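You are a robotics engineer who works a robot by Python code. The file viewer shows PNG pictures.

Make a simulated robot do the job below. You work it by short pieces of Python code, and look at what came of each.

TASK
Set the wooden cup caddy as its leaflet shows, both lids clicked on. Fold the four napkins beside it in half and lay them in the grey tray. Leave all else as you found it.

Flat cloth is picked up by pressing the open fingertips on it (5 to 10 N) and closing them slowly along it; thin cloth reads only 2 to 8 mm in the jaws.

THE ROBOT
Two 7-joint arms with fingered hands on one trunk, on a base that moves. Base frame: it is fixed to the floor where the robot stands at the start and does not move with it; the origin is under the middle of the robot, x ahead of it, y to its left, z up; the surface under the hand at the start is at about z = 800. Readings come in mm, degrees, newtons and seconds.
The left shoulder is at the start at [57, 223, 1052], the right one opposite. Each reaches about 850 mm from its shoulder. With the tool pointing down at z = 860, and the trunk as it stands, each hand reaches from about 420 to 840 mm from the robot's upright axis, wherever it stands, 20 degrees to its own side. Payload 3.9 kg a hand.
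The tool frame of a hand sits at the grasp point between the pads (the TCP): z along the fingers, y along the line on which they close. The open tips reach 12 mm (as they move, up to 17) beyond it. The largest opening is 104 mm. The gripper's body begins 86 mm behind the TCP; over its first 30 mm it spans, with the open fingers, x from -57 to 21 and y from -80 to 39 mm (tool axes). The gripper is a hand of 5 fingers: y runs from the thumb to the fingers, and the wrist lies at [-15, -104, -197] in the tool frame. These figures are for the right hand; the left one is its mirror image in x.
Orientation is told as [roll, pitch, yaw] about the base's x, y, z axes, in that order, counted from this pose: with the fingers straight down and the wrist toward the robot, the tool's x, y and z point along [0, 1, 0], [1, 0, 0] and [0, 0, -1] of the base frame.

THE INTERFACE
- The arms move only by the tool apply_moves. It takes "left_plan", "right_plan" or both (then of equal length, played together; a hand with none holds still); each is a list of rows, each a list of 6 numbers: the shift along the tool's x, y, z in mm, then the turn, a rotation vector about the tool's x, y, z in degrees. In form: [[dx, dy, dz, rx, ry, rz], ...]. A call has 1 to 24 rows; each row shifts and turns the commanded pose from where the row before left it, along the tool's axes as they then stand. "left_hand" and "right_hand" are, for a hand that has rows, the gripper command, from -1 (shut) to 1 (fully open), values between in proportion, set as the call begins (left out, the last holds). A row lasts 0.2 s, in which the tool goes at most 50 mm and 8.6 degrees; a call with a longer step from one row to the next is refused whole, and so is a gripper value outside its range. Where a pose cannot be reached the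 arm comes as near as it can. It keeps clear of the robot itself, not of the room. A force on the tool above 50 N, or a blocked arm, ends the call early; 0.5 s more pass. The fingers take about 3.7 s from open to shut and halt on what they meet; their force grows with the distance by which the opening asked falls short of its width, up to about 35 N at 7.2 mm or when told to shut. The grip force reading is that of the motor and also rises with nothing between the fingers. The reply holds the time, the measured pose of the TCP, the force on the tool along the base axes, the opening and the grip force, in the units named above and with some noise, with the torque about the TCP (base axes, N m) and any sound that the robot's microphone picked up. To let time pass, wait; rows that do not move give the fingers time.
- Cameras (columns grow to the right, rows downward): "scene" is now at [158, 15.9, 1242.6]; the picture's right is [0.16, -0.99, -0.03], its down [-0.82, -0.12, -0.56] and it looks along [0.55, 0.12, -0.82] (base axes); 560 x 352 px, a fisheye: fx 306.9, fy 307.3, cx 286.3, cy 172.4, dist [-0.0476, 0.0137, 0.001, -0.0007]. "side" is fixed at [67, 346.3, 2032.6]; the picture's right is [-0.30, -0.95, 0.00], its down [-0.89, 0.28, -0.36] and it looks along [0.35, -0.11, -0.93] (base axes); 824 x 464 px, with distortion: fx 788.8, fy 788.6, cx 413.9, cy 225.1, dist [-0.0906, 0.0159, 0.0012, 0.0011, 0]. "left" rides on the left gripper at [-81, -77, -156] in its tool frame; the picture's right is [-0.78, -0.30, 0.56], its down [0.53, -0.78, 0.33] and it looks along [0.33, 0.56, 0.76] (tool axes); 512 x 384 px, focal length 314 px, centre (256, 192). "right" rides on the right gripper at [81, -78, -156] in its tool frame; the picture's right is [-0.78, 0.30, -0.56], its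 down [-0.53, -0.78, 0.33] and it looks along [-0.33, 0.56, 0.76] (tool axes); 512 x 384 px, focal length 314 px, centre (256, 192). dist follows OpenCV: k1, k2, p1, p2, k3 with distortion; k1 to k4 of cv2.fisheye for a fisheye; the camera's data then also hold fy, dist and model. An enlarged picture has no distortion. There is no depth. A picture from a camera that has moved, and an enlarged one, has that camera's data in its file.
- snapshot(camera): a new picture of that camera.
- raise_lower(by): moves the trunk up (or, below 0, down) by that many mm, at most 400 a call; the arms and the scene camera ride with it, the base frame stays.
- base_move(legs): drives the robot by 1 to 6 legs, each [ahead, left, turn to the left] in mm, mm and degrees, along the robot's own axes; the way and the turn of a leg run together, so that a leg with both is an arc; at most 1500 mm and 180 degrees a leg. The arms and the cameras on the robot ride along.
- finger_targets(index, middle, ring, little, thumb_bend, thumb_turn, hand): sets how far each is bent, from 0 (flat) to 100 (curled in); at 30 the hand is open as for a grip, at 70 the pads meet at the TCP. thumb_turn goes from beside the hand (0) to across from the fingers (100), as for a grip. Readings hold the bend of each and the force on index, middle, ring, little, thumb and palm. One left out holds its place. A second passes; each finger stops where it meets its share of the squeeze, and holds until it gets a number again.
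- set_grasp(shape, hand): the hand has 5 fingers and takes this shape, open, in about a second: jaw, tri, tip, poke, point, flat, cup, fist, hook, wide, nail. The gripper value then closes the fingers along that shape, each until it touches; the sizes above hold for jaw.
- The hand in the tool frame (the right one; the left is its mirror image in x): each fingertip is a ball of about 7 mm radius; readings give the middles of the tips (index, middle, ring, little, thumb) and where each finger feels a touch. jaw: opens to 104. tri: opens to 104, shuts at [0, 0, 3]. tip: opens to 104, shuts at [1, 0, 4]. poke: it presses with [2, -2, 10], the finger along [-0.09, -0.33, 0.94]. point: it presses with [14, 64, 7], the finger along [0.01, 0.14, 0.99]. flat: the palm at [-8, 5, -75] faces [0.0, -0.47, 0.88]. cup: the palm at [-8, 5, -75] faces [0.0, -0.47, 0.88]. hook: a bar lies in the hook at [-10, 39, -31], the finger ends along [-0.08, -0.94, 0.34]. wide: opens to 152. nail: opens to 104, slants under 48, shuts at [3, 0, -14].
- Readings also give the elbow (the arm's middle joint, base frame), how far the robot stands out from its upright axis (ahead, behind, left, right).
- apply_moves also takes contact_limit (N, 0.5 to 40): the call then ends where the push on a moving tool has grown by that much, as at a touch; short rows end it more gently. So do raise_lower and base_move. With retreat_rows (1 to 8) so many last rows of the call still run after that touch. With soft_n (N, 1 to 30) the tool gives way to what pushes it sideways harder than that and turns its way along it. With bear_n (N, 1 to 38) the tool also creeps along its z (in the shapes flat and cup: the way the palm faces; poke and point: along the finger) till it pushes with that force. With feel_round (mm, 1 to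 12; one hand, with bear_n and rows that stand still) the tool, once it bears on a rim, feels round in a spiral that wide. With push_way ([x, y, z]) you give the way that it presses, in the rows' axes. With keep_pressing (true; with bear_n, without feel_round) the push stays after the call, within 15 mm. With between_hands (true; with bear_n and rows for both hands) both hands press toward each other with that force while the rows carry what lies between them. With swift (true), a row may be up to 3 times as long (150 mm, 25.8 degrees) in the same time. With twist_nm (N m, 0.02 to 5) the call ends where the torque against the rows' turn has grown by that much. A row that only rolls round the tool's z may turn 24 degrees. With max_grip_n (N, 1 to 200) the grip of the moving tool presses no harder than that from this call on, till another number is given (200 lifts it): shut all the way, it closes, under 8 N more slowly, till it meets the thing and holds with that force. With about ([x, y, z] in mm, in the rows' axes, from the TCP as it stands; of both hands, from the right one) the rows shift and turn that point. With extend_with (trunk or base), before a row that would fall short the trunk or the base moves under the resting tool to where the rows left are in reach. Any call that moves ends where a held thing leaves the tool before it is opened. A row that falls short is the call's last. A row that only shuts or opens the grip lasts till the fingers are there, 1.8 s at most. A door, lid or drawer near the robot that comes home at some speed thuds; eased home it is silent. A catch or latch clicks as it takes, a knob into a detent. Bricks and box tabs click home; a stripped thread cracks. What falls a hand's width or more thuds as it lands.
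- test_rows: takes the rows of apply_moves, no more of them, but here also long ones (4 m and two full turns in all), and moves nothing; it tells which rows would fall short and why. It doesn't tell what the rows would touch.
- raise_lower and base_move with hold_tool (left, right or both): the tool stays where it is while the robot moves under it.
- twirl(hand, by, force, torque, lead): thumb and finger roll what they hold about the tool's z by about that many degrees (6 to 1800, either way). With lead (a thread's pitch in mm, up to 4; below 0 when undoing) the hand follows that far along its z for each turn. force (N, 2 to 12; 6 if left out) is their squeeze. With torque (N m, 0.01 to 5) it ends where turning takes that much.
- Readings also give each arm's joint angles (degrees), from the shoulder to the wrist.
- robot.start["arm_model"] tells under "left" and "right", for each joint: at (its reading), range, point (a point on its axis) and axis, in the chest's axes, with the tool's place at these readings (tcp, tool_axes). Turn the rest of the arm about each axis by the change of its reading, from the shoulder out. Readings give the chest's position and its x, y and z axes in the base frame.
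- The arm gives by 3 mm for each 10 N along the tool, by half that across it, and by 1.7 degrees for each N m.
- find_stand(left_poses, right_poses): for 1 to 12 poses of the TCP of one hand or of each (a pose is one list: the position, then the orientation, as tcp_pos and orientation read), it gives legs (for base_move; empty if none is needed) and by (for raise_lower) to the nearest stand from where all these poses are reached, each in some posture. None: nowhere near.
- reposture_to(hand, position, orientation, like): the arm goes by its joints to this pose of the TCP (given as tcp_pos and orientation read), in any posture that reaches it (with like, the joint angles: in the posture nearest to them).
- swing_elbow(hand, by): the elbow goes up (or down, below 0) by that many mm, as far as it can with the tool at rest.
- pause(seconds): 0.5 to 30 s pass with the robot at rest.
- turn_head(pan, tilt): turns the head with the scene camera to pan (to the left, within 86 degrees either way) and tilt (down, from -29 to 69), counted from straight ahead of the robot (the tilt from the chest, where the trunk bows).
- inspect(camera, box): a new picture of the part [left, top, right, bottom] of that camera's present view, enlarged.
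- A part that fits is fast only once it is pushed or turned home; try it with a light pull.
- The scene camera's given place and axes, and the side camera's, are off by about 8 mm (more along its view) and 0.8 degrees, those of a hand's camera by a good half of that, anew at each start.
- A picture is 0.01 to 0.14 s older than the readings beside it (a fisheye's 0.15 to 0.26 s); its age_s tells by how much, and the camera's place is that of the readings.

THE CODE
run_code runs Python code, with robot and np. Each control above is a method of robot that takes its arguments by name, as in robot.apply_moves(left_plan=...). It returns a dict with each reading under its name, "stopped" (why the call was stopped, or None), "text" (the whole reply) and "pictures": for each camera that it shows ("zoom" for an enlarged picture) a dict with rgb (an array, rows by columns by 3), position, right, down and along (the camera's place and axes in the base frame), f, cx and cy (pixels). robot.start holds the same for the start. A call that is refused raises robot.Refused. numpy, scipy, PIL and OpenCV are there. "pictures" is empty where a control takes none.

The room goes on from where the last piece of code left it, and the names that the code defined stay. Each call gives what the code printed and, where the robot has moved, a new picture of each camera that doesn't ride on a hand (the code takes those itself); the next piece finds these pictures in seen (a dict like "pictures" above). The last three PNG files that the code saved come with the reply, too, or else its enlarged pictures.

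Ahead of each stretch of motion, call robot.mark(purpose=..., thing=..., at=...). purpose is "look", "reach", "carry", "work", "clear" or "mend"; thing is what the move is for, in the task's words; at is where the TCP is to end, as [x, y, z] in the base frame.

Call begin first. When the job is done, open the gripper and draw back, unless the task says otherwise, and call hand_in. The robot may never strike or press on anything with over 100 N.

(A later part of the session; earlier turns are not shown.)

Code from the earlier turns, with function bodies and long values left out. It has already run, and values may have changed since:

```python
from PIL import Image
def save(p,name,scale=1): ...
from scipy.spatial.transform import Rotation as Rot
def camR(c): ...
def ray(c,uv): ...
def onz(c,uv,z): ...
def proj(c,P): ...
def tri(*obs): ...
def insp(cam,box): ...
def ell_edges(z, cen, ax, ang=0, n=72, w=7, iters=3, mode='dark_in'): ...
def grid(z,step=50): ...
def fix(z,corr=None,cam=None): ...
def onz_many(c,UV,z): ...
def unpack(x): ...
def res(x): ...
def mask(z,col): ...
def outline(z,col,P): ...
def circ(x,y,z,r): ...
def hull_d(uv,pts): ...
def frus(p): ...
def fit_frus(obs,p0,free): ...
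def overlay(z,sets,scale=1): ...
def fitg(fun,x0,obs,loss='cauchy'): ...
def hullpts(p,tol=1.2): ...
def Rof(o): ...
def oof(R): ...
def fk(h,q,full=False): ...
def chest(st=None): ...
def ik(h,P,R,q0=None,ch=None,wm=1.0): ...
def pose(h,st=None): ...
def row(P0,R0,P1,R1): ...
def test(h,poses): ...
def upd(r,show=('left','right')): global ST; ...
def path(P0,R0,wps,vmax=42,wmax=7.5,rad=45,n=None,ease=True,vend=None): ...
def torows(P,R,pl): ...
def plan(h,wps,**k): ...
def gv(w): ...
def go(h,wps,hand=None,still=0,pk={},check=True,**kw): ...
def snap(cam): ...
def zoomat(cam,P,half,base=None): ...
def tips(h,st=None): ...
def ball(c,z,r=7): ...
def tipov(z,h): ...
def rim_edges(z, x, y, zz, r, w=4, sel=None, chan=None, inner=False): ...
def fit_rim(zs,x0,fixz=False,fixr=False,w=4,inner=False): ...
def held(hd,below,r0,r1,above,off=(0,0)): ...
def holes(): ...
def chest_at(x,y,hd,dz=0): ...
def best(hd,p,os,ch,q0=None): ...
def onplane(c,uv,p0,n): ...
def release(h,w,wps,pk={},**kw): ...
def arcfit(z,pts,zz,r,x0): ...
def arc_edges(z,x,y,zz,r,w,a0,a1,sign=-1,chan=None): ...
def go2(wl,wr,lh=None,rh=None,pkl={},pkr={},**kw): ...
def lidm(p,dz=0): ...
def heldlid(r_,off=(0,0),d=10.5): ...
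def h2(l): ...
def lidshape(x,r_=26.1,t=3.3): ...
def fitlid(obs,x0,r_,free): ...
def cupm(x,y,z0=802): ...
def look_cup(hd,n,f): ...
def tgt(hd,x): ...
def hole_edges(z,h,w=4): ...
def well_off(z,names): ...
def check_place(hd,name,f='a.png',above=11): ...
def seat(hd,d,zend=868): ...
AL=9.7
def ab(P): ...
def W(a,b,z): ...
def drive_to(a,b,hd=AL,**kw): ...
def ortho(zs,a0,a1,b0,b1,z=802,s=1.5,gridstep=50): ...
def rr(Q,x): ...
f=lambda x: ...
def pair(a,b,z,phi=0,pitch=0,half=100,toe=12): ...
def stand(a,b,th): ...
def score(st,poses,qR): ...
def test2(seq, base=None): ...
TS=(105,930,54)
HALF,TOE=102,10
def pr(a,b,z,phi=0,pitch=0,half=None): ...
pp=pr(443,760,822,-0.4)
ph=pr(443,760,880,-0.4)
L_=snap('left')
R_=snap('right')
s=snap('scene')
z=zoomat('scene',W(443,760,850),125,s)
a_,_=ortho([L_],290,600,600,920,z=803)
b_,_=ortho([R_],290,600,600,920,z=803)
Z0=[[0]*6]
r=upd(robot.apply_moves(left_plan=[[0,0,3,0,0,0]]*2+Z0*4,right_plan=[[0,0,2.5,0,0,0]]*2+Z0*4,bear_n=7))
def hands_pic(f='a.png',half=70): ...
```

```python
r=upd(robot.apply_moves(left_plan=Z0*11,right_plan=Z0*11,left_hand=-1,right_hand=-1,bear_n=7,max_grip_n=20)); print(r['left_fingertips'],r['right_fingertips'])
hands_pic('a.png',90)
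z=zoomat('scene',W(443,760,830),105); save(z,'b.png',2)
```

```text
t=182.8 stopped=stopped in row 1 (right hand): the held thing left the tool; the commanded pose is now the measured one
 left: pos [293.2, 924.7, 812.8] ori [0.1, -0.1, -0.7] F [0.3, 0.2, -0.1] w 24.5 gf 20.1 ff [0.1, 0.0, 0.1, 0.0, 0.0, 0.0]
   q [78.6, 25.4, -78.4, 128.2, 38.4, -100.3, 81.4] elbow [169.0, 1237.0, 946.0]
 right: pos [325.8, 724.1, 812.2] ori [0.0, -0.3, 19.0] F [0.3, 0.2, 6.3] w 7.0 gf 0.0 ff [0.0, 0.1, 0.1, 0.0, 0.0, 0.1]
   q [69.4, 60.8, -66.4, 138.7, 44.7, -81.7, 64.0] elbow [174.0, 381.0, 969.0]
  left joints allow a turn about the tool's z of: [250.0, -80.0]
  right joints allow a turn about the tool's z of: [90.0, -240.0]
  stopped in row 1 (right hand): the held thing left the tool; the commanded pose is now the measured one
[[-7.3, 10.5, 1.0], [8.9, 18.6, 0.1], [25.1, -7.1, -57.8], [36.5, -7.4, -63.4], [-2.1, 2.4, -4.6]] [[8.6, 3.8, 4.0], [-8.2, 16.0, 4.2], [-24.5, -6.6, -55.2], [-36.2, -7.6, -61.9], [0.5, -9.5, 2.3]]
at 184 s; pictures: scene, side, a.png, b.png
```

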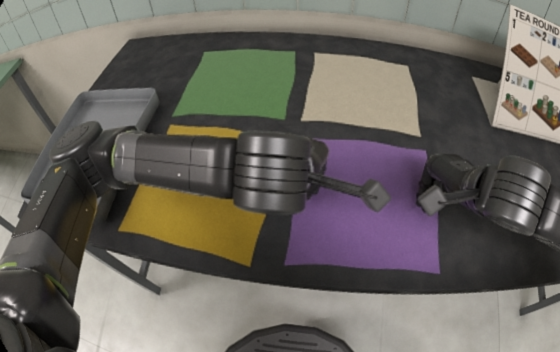

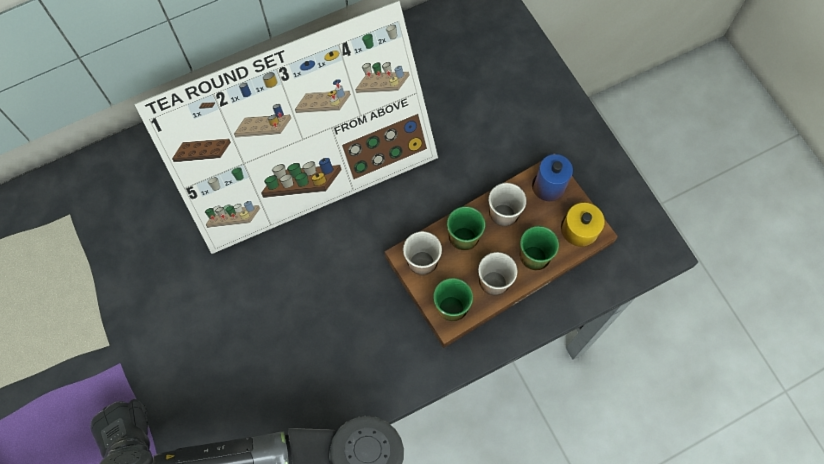

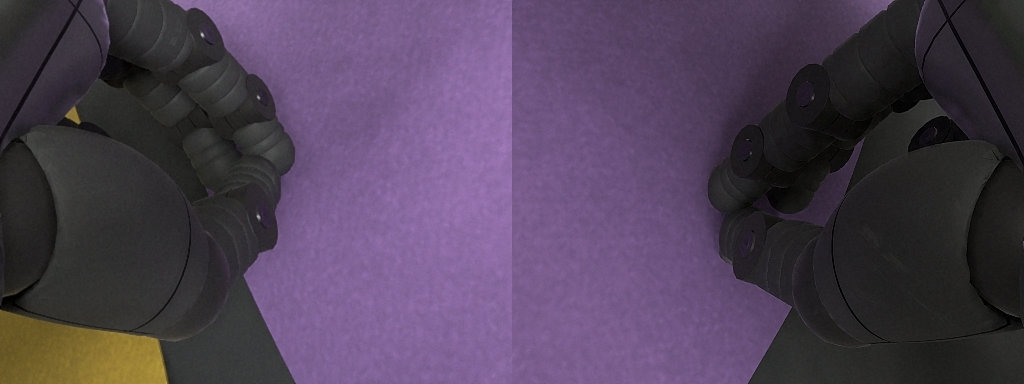

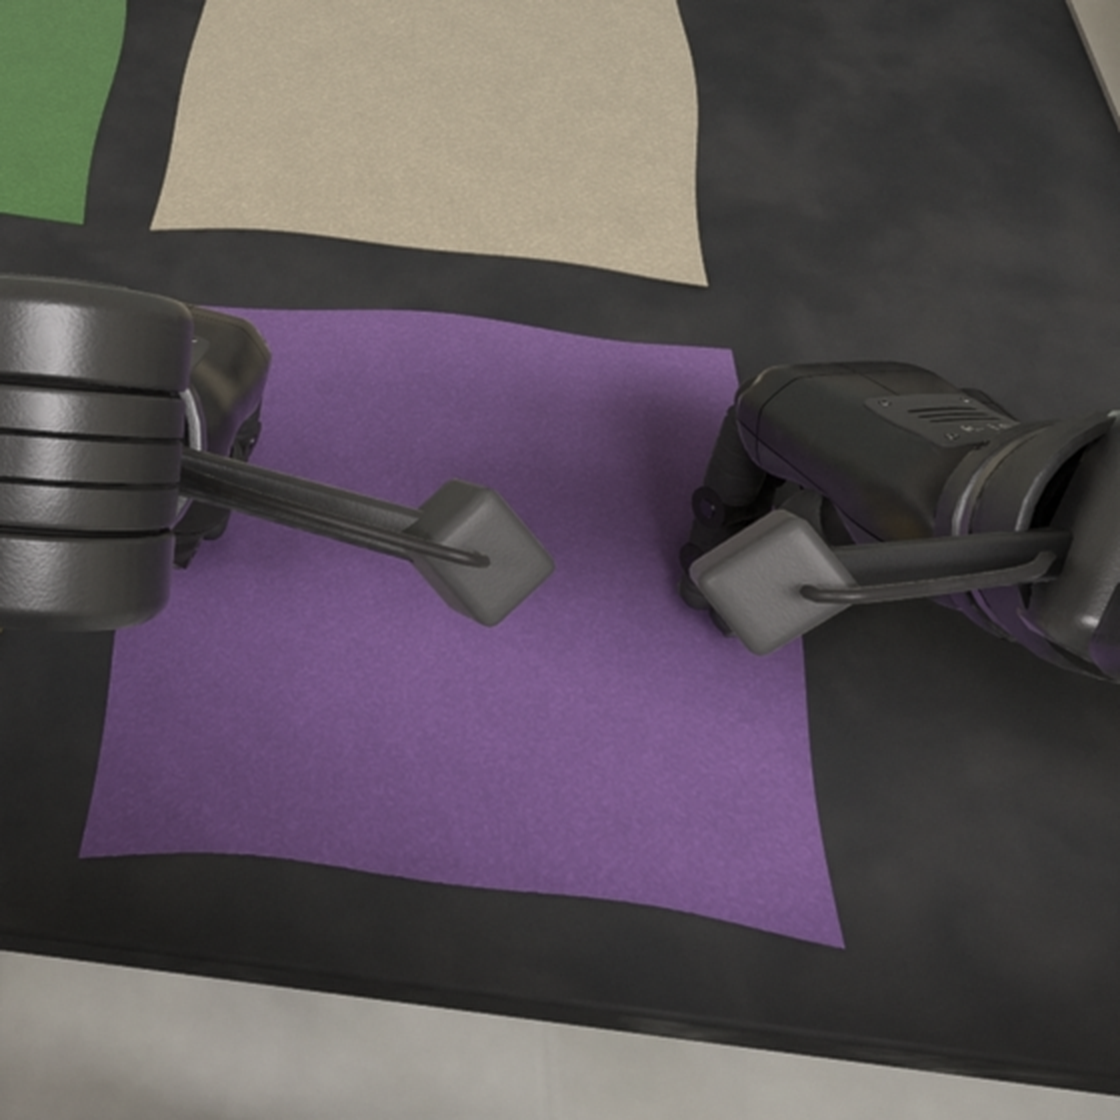

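```python
robot.mark(purpose='mend',thing='purple napkin',at=list(pr(442,760,812,half=97)['left'][0]))
HALF=97
pp=pr(442,760,826,-0.4)
r=go2([pp['left']],[pp['right']],lh=gv(40),rh=gv(40),pkl=dict(vmax=12),pkr=dict(vmax=12))
upd(robot.set_grasp(shape='jaw',hand='left'),()); upd(robot.set_grasp(shape='jaw',hand='right'),())
r=upd(robot.apply_moves(left_plan=[[0,0,1.5,0,0,0]]*5,right_plan=[[0,0,1.5,0,0,0]]*5,left_hand=gv(80),right_hand=gv(80)))
r=upd(robot.apply_moves(left_plan=Z0*6,right_plan=Z0*6,bear_n=8))
def cop(r):
    for hd in('left','right'):
        P,R=pose(hd); F=R.T@np.array(r[hd+'_contact_force']); T=R.T@np.array(r[hd+'_ft_torque'])*1000
        print(hd,'F tool',F,'T',T,'cop x,y',round(-T[1]/F[2],1) if abs(F[2])>1 else None,round(T[0]/F[2],1) if abs(F[2])>1 else None,r[hd+'_fingertips'],r[hd+'_bend'])
cop(r); hands_pic('a.png',100)
```

```text
t=185.7 stopped=None
 left: pos [291.2, 918.9, 826.5] ori [0.1, -0.2, -0.7] F [0.2, 0.4, -0.3] w 39.1 gf 0.1 ff [0.0, 0.0, 0.0, 0.0, 0.0, 0.1]
   q [79.8, 23.8, -77.0, 128.5, 40.2, -102.6, 81.9] elbow [176.0, 1230.0, 951.0]
 right: pos [323.3, 727.6, 823.9] ori [0.1, 0.1, 19.5] F [-0.2, 0.8, -0.5] w 39.8 gf 0.0 ff [0.1, 0.0, 0.0, 0.1, 0.0, 0.1]
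   q [71.1, 60.0, -65.2, 139.2, 47.3, -83.5, 63.7] elbow [180.0, 384.0, 973.0]
  left joints allow a turn about the tool's z of: [250.0, -80.0]
  right joints allow a turn about the tool's z of: [90.0, -240.0]
t=186.6 stopped=None
t=187.6 stopped=None
t=189.2 stopped=None
 left: pos [291.7, 919.1, 818.0] ori [0.1, -0.2, -0.8] F [0.1, 0.1, -0.1] w 80.2 gf 0.1 ff [0.0, 0.1, 0.0, 0.0, 0.1, 0.0]
   q [78.9, 24.1, -77.8, 128.3, 38.9, -101.7, 81.8] elbow [173.0, 1231.0, 947.0]
 right: pos [322.2, 727.7, 816.0] ori [0.1, 0.1, 19.6] F [0.0, 0.7, -0.5] w 79.7 gf 0.1 ff [0.1, 0.0, 0.0, 0.1, 0.0, 0.1]
   q [69.9, 60.1, -65.9, 139.2, 45.7, -82.8, 64.0] elbow [178.0, 384.0, 969.0]
  left joints allow a turn about the tool's z of: [250.0, -80.0]
  right joints allow a turn about the tool's z of: [90.0, -240.0]
t=190.8 stopped=None
 left: pos [291.5, 919.0, 811.6] ori [0.1, -0.7, -0.7] F [0.0, 0.9, 8.6] w 78.7 gf 0.1 ff [0.0, 0.0, 0.0, 0.0, 0.0, 0.1]
   q [78.1, 24.3, -78.6, 128.1, 37.2, -101.0, 81.8] elbow [171.0, 1231.0, 942.0]
 right: pos [323.4, 728.3, 811.8] ori [0.0, -0.4, 19.5] F [-0.4, 0.3, 8.3] w 79.0 gf 0.0 ff [0.1, 0.0, 0.1, 0.1, 0.0, 0.0]
   q [69.0, 60.1, -66.2, 138.8, 44.2, -82.0, 63.9] elbow [177.0, 384.0, 967.0]
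  left_mean force: [0.33, 0.36, 5.49]
  right_mean force: [0.01, 0.35, 6.09]
  left joints allow a turn about the tool's z of: [250.0, -80.0]
  right joints allow a turn about the tool's z of: [90.0, -240.0]
left F tool [ 0.9  0.1 -8.6] T [-29.8  19.8  50.2] cop x,y 2.3 3.5 [[-5.1, 45.5, 4.5], [11.0, 46.5, 3.6], [26.4, 48.2, 0.3], [43.3, 47.8, -14.3], [1.4, -47.3, 3.1]] [40.0, 39.0, 39.0, 40.0, 40.0, 99.0]
right F tool [ 0.4 -0.2 -8.3] T [-149.6 -116.9   39.2] cop x,y -14.1 18.0 [[5.4, 47.3, 4.0], [-11.3, 47.6, 5.0], [-28.2, 47.7, 0.2], [-42.9, 48.2, -14.9], [0.4, -48.5, 2.8]] [39.0, 40.0, 39.0, 40.0, 39.0, 99.0]
at 191 s; pictures: scene, side, a.png
```

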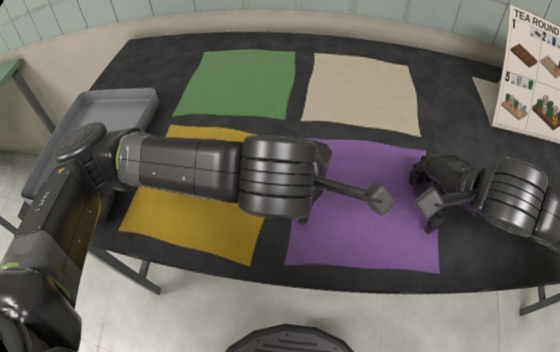

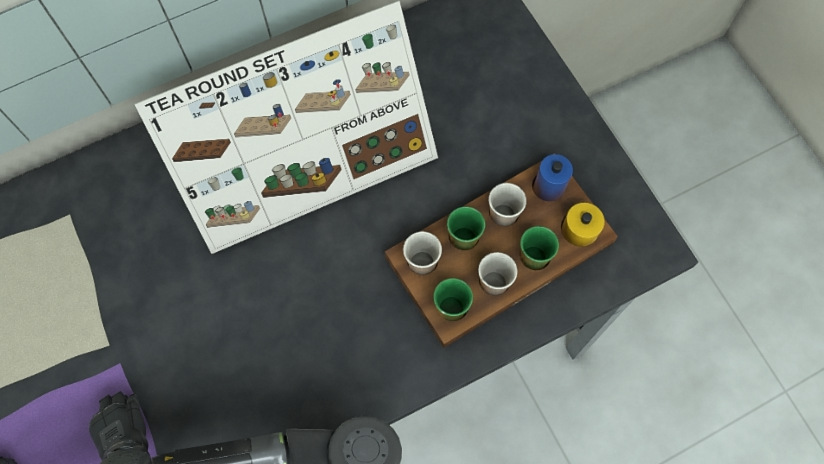

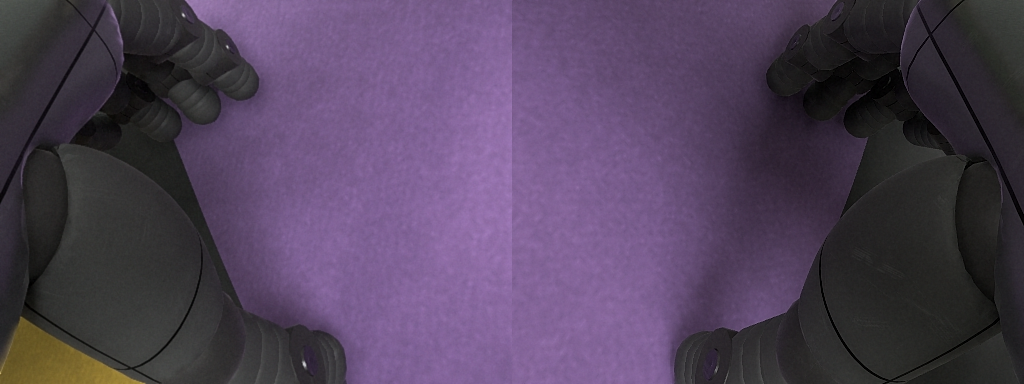

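```python
for w in (73,66,59):
    r=robot.apply_moves(left_plan=Z0*2,right_plan=Z0*2,left_hand=gv(w),right_hand=gv(w),bear_n=8); print(r['time_s'],r['stopped'],r['left_grip_width'],r['right_grip_width'],r['left_grip_force'],r['right_grip_force'])
upd(r); cop(r); hands_pic('a.png',100)
z=zoomat('scene',W(443,760,830),105); save(z,'b.png',2)
```

```text
191.9 None 39.6 38.9 2.5 3.1
194.3 None 34.3 45.6 1.3 2.5
196.1 None 41.3 63.1 0.1 0.0
t=196.1 stopped=None
 left: pos [293.2, 918.8, 811.9] ori [0.0, -0.7, -0.7] F [4.1, -0.1, 6.2] w 41.3 gf 0.1 ff [0.0, 0.1, 0.0, 0.1, 0.1, 0.0]
   q [78.1, 24.3, -78.4, 128.0, 37.2, -100.9, 81.8] elbow [171.0, 1231.0, 942.0]
 right: pos [323.1, 728.2, 812.1] ori [0.0, -0.4, 19.5] F [-0.5, 0.5, 4.7] w 63.1 gf 0.0 ff [0.1, 0.0, 0.0, 0.1, 0.0, 0.0]
   q [69.1, 60.0, -66.2, 139.0, 44.3, -82.3, 64.0] elbow [177.0, 384.0, 967.0]
  left_mean force: [2.53, -0.08, 7.75]
  right_mean force: [1.5, 1.28, 6.61]
  left joints allow a turn about the tool's z of: [250.0, -80.0]
  right joints allow a turn about the tool's z of: [90.0, -240.0]
left F tool [-0.   4.2 -6.1] T [-261.6 -127.3   38.4] cop x,y -20.7 42.5 [[-4.6, 30.0, 3.5], [11.4, 32.5, 3.7], [27.0, 33.1, 0.3], [42.3, 34.8, -11.5], [-0.8, -12.4, 0.4]] [52.0, 51.0, 50.0, 50.0, 61.0, 100.0]
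right F tool [ 0.6 -0.3 -4.7] T [-237.8 -137.5   39. ] cop x,y -29.3 50.6 [[5.1, 36.2, 3.8], [-10.7, 39.0, 4.6], [-28.0, 36.1, -0.5], [-42.3, 37.6, -12.2], [-0.3, -42.5, 0.9]] [48.0, 46.0, 48.0, 48.0, 45.0, 99.0]
at 197 s; pictures: scene, side, a.png, b.png
```

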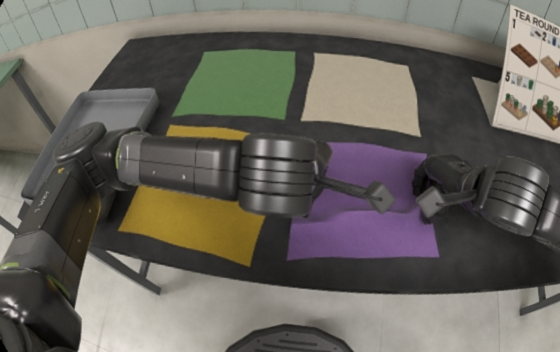

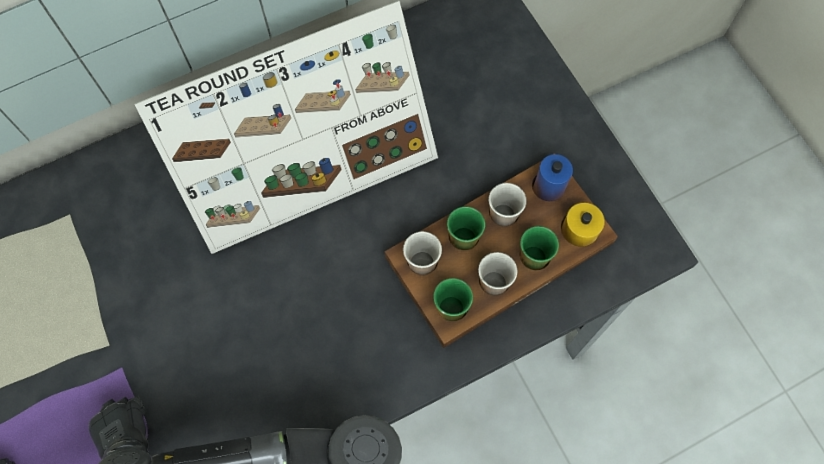

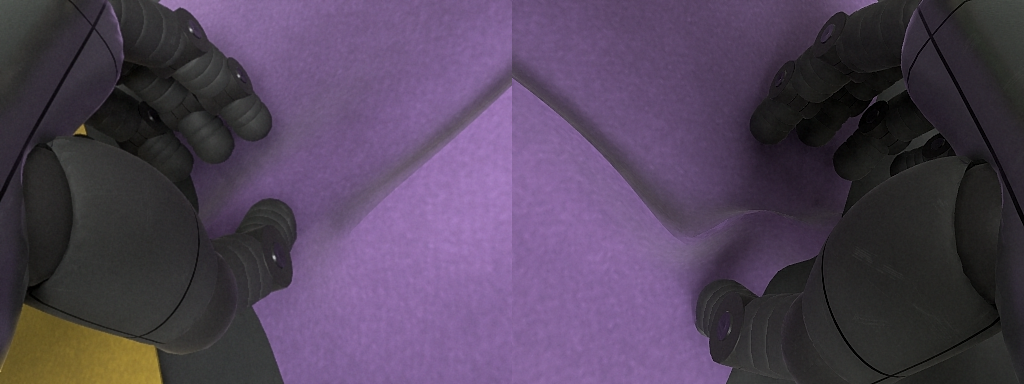

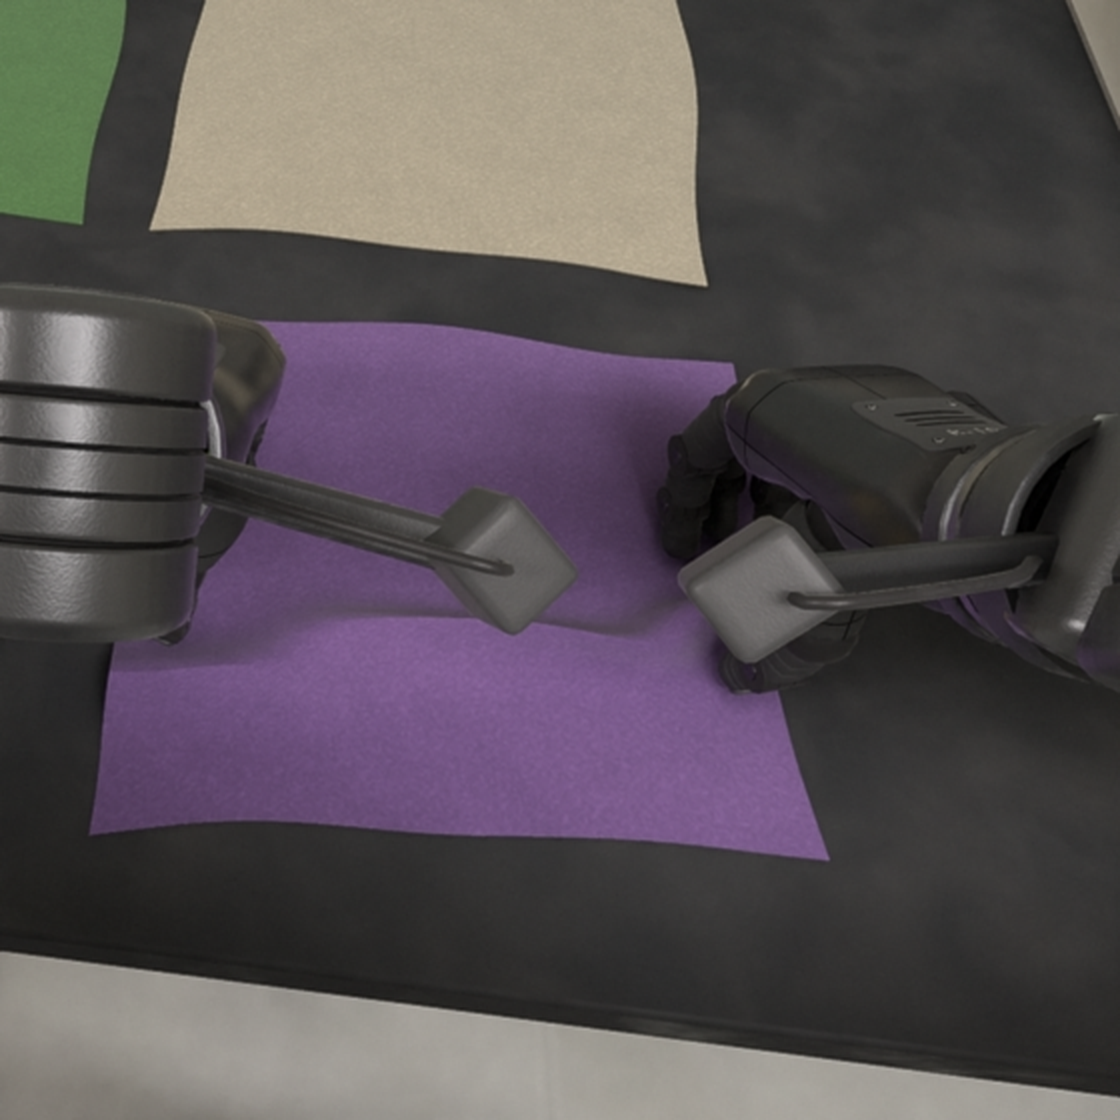

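```python
L_=snap('left');R_=snap('right'); s=snap('scene'); z=zoomat('scene',W(443,760,830),105,s)
a_,_=ortho([L_],290,600,600,920,z=803,s=1.6); b_,_=ortho([R_],290,600,600,920,z=803,s=1.6); Image.fromarray(np.hstack([np.array(a_),np.array(b_)])).save('c.png')
ortho([z],290,600,600,920,z=803,s=3)[0].save('b.png')
Image.fromarray(np.hstack([L_['rgb'],R_['rgb']])).resize((1536,576),Image.LANCZOS).save('a.png')
print(ab(tips('left')),ab(tips('right')))
```

```text
[[472.5 846.3]
 [477.9 861.6]
 [481.2 876.8]
 [485.5 891.6]
 [431.5 857.7]] [[476.  674.5]
 [481.5 659.4]
 [481.5 641.9]
 [485.3 628.1]
 [399.4 655.8]]
at 197 s; pictures: c.png, b.png, a.png
```

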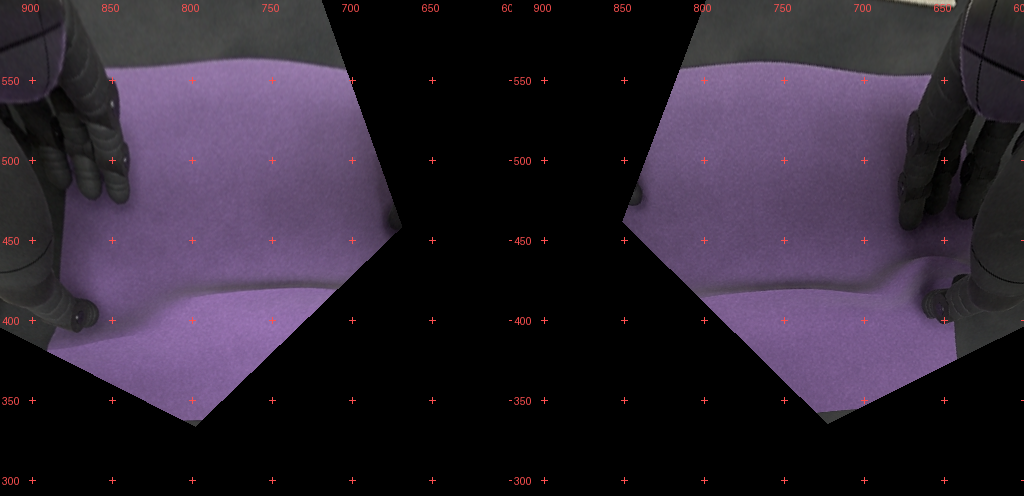

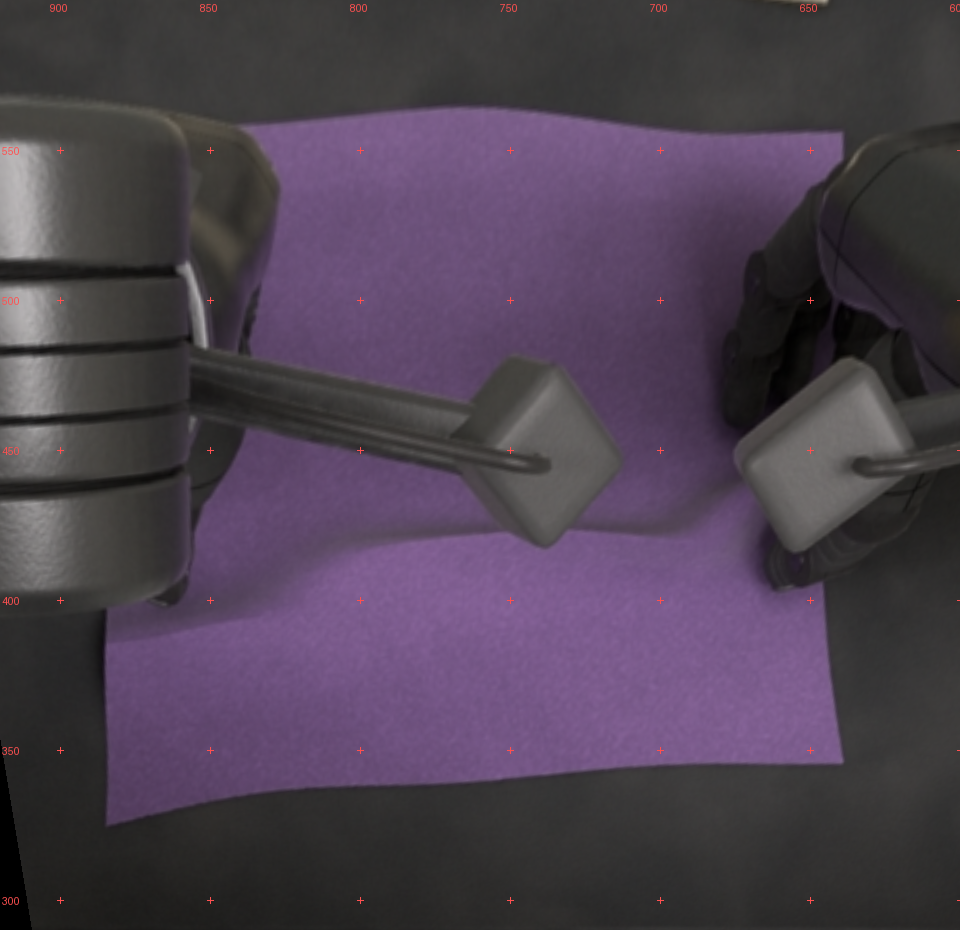

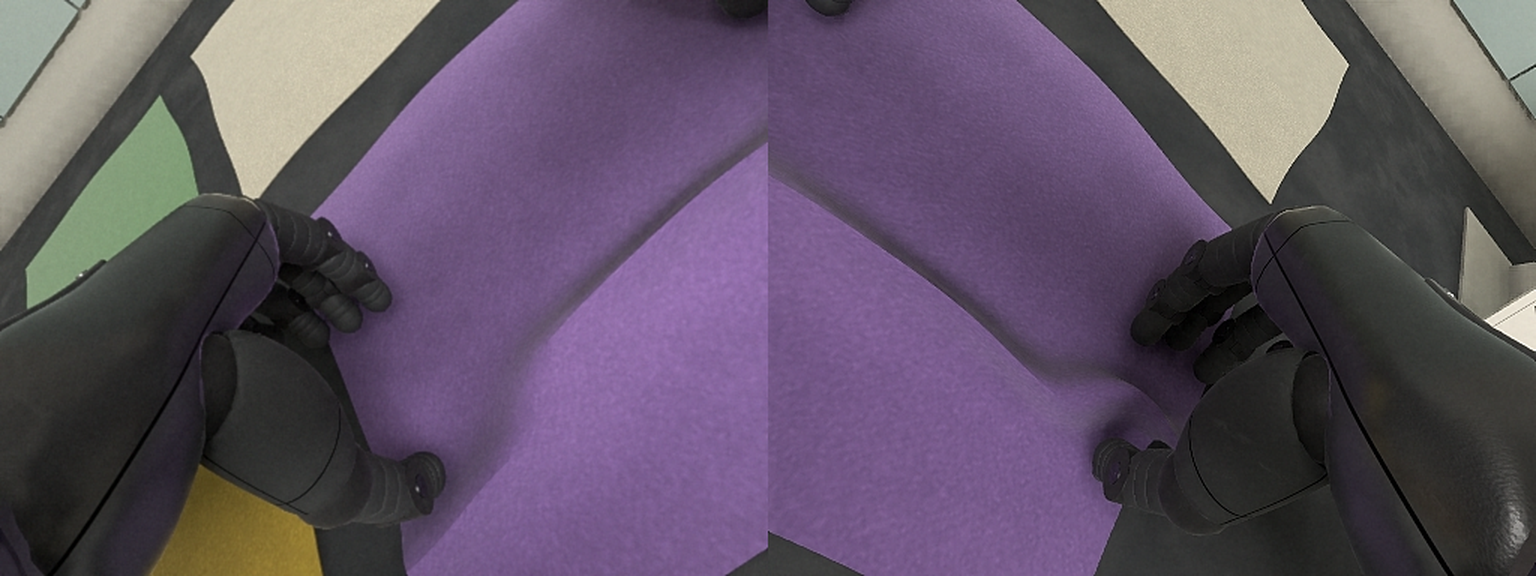

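```python
print(robot.test_rows(left_plan=Z0,right_plan=Z0)['text'])
def one(hd,a,b,z,phi=0,pitch=0):
    Rz=Rot.from_euler('z',AL+phi,degrees=True).as_matrix(); Rp=Rz@Rot.from_euler('y',pitch,degrees=True).as_matrix()
    return (W(a,b,z),Rp@Rof([0,0,-TOE if hd=='left' else TOE]))
# commanded height is about 2.5 mm under the measured one while pressing
Pl,_=pose('left'); Pr,_=pose('right')
r=go2([(Pl+[0,0,12],None),one('left',434,856,824,0,-0.6)],[(Pr+[0,0,12],None),one('right',450,665,824,0,-0.6)],pkl=dict(vmax=8,rad=4),pkr=dict(vmax=8,rad=4))
r=upd(robot.apply_moves(left_plan=Z0,right_plan=Z0,left_hand=gv(80),right_hand=gv(80)))
L_=snap('left');R_=snap('right'); s=snap('scene'); z=zoomat('scene',W(443,760,830),105,s)
ortho([z],290,600,600,920,z=803,s=3)[0].save('b.png')
Image.fromarray(np.hstack([L_['rgb'],R_['rgb']])).resize((1536,576),Image.LANCZOS).save('a.png')
print(ab(tips('left')),ab(tips('right')))
```

```text
every row is in reach
left fingertips at the last pose, as now bent (base frame): [[329.0, 912.0, 804.0], [328.0, 929.0, 804.0], [329.0, 945.0, 808.0], [331.0, 961.0, 821.0], [252.0, 919.0, 804.0]]
right fingertips at the last pose, as now bent (base frame): [[343.0, 741.0, 805.0], [355.0, 728.0, 805.0], [353.0, 709.0, 809.0], [360.0, 695.0, 821.0], [294.0, 718.0, 806.0]]
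t=198.6 stopped=stopped in row 5 (left hand): the held thing left the tool; the commanded pose is now the measured one
 left: pos [285.7, 917.6, 820.0] ori [0.1, -0.2, -0.8] F [0.4, 0.0, -0.1] w 60.0 gf 0.1 ff [0.1, 0.0, 0.0, 0.1, 0.1, 0.1]
   q [78.6, 23.7, -77.4, 129.3, 38.8, -103.0, 82.4] elbow [174.0, 1228.0, 945.0]
 right: pos [328.1, 729.5, 821.1] ori [0.1, 0.0, 19.5] F [-0.2, 0.6, -0.5] w 56.6 gf 0.0 ff [0.0, 0.0, 0.0, 0.1, 0.1, 0.0]
   q [70.5, 59.3, -65.1, 138.1, 46.8, -83.3, 63.2] elbow [181.0, 387.0, 970.0]
  left joints allow a turn about the tool's z of: [250.0, -80.0]
  right joints allow a turn about the tool's z of: [100.0, -230.0]
  stopped in row 5 (left hand): the held thing left the tool; the commanded pose is now the measured one
t=199.4 stopped=None
 left: pos [285.8, 917.6, 820.0] ori [0.1, -0.2, -0.8] F [0.6, 0.1, -0.1] w 79.7 gf 0.1 ff [0.0, 0.0, 0.0, 0.1, 0.1, 0.0]
   q [78.6, 23.7, -77.4, 129.3, 38.8, -103.0, 82.4] elbow [174.0, 1228.0, 945.0]
 right: pos [327.9, 729.6, 821.2] ori [0.1, 0.0, 19.5] F [-0.3, 0.6, -0.3] w 80.4 gf 0.1 ff [0.0, 0.0, 0.0, 0.0, 0.0, 0.0]
   q [70.5, 59.3, -65.1, 138.2, 46.8, -83.3, 63.2] elbow [181.0, 387.0, 970.0]
  left_mean force: [0.58, -0.08, -0.14]
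  right_mean force: [-0.2, 0.61, -0.3]
  left joints allow a turn about the tool's z of: [250.0, -80.0]
  right joints allow a turn about the tool's z of: [100.0, -230.0]
[[481.2 841.9]
 [484.7 858.2]
 [487.6 874.4]
 [492.  889.1]
 [388.9 865.4]] [[491.4 677.9]
 [494.1 661.3]
 [497.4 643.8]
 [500.7 630.9]
 [398.9 655.5]]
at 199 s; pictures: scene, side, b.png, a.png
```

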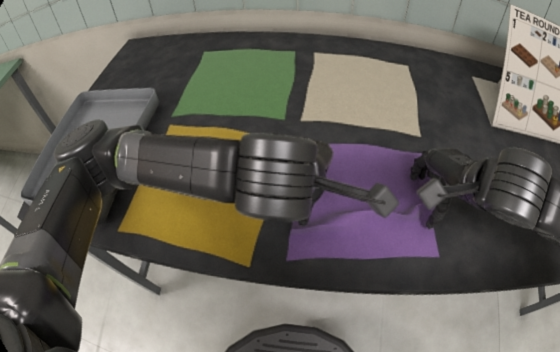

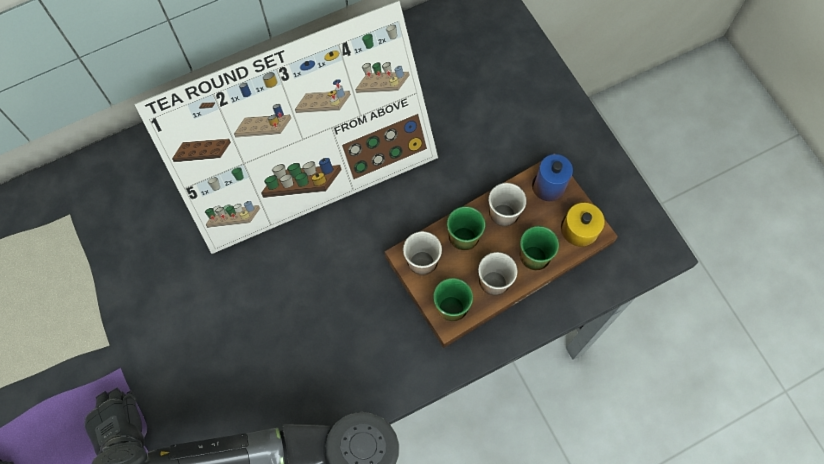

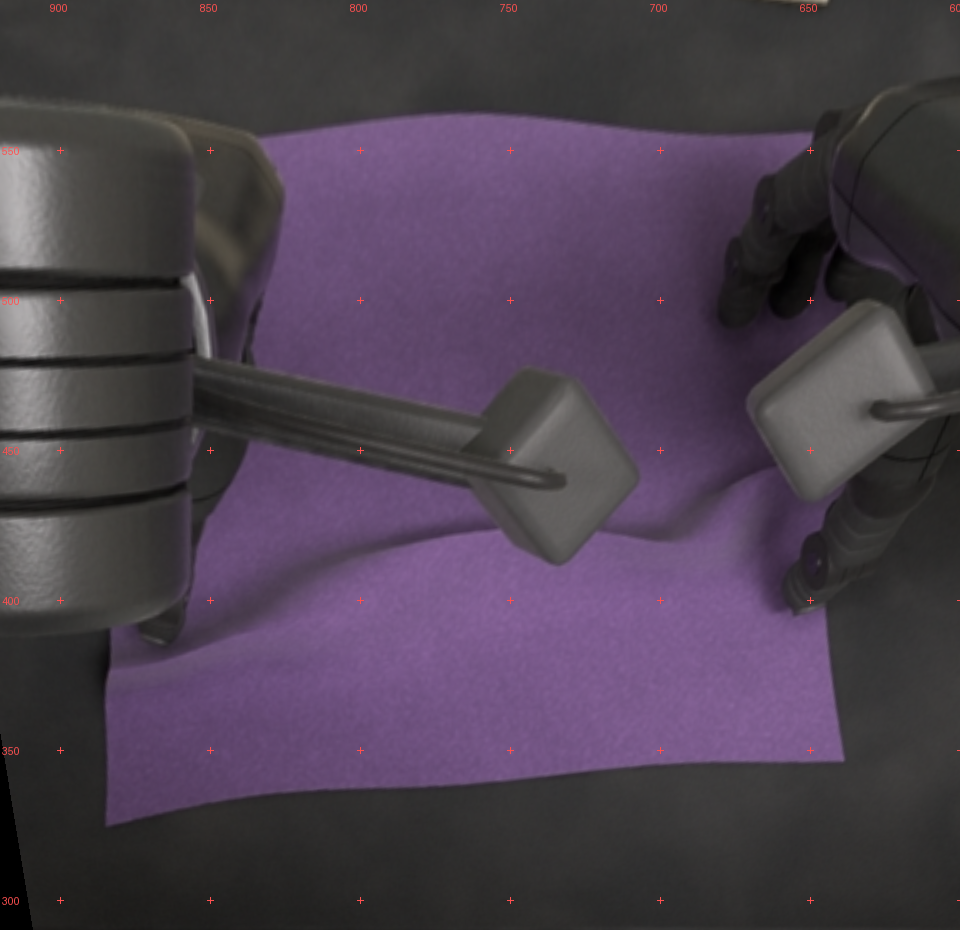

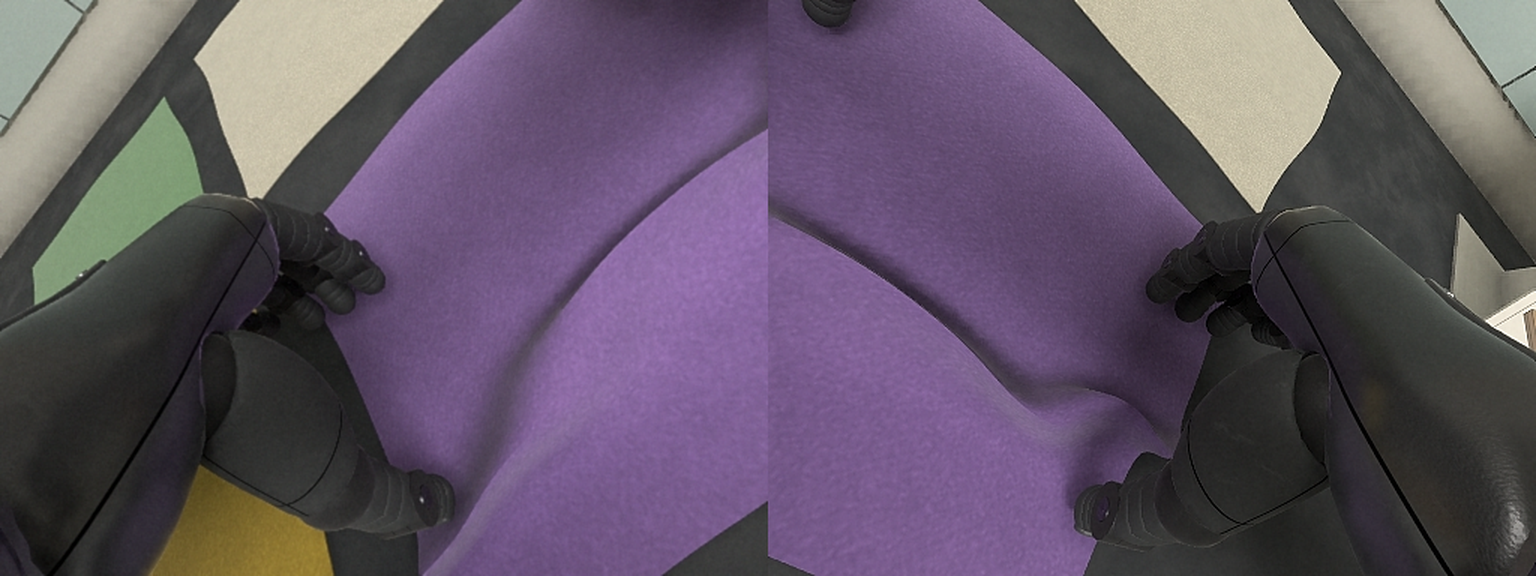

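```python
r=go2([one('left',430,858,816,0,-0.5)],[one('right',450,668,816,0,-0.6)],pkl=dict(vmax=6),pkr=dict(vmax=6))
r=upd(robot.apply_moves(left_plan=Z0*6,right_plan=Z0*6,bear_n=9)); cop(r); hands_pic('a.png',110)
```

```text
t=200.5 stopped=None
 left: pos [279.6, 918.1, 816.3] ori [0.3, -0.6, -0.2] F [0.9, 0.1, -0.3] w 79.7 gf 0.1 ff [0.0, 0.0, 0.0, 0.0, 0.1, 0.0]
   q [78.0, 23.6, -78.3, 130.5, 37.5, -104.1, 83.7] elbow [173.0, 1228.0, 941.0]
 right: pos [331.0, 734.3, 816.1] ori [0.1, -0.4, 19.5] F [-0.2, 1.1, -0.4] w 80.6 gf 0.0 ff [0.0, 0.0, 0.0, 0.0, 0.1, 0.1]
   q [69.8, 58.4, -65.6, 137.5, 45.0, -83.0, 63.5] elbow [184.0, 390.0, 965.0]
  left joints allow a turn about the tool's z of: [250.0, -80.0]
  right joints allow a turn about the tool's z of: [100.0, -230.0]
t=202.3 stopped=None
 left: pos [279.1, 917.5, 811.9] ori [0.2, -0.8, -0.2] F [0.4, 0.1, 10.1] w 80.6 gf 0.0 ff [0.0, 0.0, 0.0, 0.0, 0.0, 0.0]
   q [77.3, 23.6, -78.7, 130.2, 36.4, -103.6, 83.7] elbow [171.0, 1228.1, 938.0]
 right: pos [331.8, 734.5, 812.1] ori [0.1, -0.7, 19.4] F [-0.4, 0.6, 8.5] w 80.4 gf 0.1 ff [0.0, 0.1, 0.0, 0.0, 0.1, 0.1]
   q [69.1, 58.3, -65.9, 137.1, 43.8, -82.4, 63.5] elbow [183.0, 390.0, 963.0]
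  left_mean force: [0.49, -0.11, 7.35]
  right_mean force: [0.13, 0.58, 7.46]
  left joints allow a turn about the tool's z of: [250.0, -80.0]
  right joints allow a turn about the tool's z of: [100.0, -240.0]
left F tool [  0.1   0.5 -10.1] T [240.4  50.3 -78.5] cop x,y 5.0 -23.8 [[-6.0, 46.7, 4.0], [10.3, 46.9, 3.6], [27.1, 47.1, -0.1], [43.1, 47.8, -16.3], [0.3, -48.3, 3.0]] [39.0, 39.0, 39.0, 39.0, 39.0, 99.0]
right F tool [ 0.7 -0.1 -8.5] T [ -10.3 -153.8  148.1] cop x,y -18.1 1.2 [[6.1, 47.0, 4.2], [-10.8, 46.8, 3.4], [-28.6, 47.1, 0.7], [-42.2, 47.8, -15.3], [-0.3, -48.0, 3.0]] [39.0, 40.0, 40.0, 39.0, 39.0, 98.0]
at 203 s; pictures: scene, side, a.png
```

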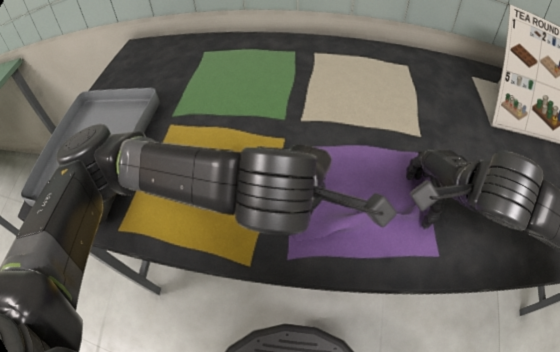

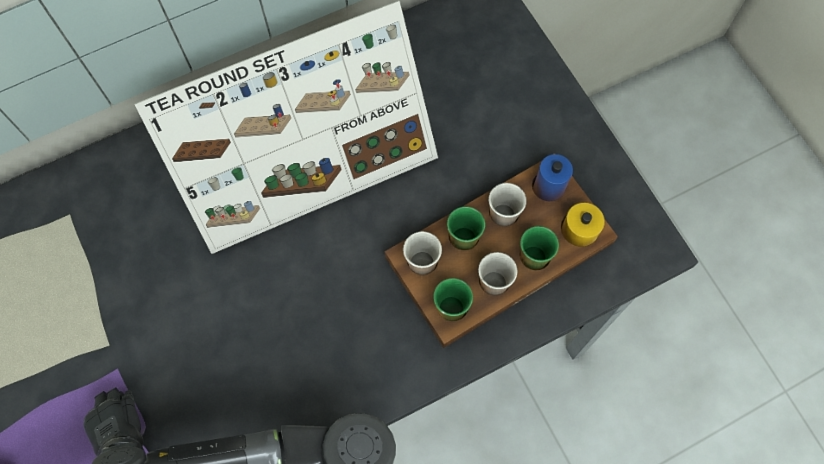

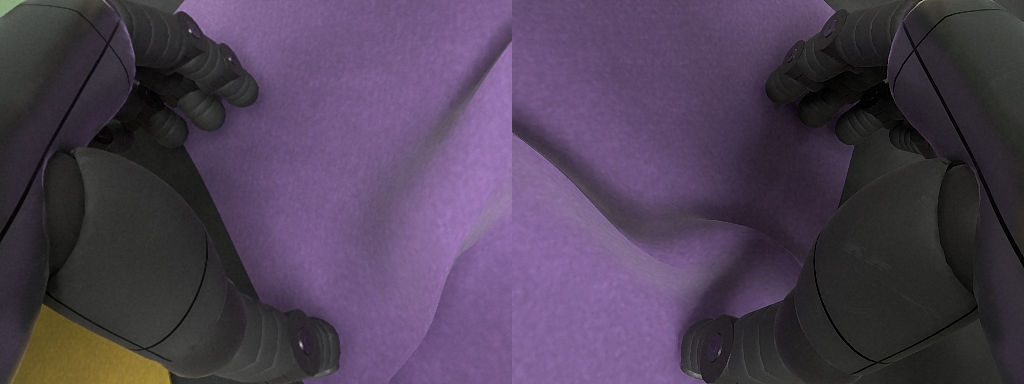

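```python
robot.mark(purpose='work',thing='purple napkin',at=list(pose('left')[0]))
r=upd(robot.apply_moves(left_plan=Z0*10,right_plan=Z0*10,left_hand=-1,right_hand=-1,bear_n=9,max_grip_n=15)); cop(r)
L_=snap('left');R_=snap('right'); s=snap('scene'); z=zoomat('scene',W(443,760,830),105,s)
ortho([z],290,600,600,920,z=803,s=3)[0].save('b.png')
Image.fromarray(np.hstack([L_['rgb'],R_['rgb']])).resize((1536,576),Image.LANCZOS).save('a.png')
```

```text
t=207.2 stopped=None
 left: pos [280.3, 917.3, 812.5] ori [0.1, -1.0, -0.2] F [0.7, -0.3, 8.6] w 7.4 gf 15.0 ff [0.0, 0.1, 0.0, 0.0, 0.0, 0.1]
   q [77.3, 23.7, -78.6, 130.3, 36.2, -103.5, 83.5] elbow [171.0, 1228.1, 938.0]
 right: pos [333.4, 734.9, 811.7] ori [-0.1, -1.4, 19.5] F [2.7, 2.0, 11.4] w 14.2 gf 15.1 ff [0.6, 0.0, 0.0, 0.0, 0.1, 0.1]
   q [68.7, 58.3, -66.0, 137.3, 42.7, -82.2, 63.6] elbow [182.0, 390.0, 962.0]
  left_mean force: [1.53, 0.08, 10.07]
  right_mean force: [1.68, 1.68, 8.57]
  right_touch: [[9.8, 7.5, 12.4], None, None, None, None]
  left joints allow a turn about the tool's z of: [250.0, -80.0]
  right joints allow a turn about the tool's z of: [100.0, -240.0]
left F tool [-0.3  0.9 -8.6] T [ 29.7 -80.4  18.7] cop x,y -9.4 -3.5 [[-5.0, 10.8, 3.8], [10.4, 7.3, 4.1], [27.1, 4.2, -0.1], [43.8, 7.3, -11.6], [-1.7, -3.9, -0.1]] [66.0, 70.0, 71.0, 71.0, 68.0, 100.0]
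right F tool [  1.    3.5 -11.3] T [-129.1  -26.    59.6] cop x,y -2.3 11.4 [[5.9, 7.3, 3.8], [-10.7, 14.9, 1.1], [-28.7, 8.5, 1.1], [-43.4, 10.4, -11.6], [0.8, -7.2, -0.3]] [70.0, 66.0, 69.0, 69.0, 65.0, 100.0]
at 207 s; pictures: scene, side, b.png, a.png
```

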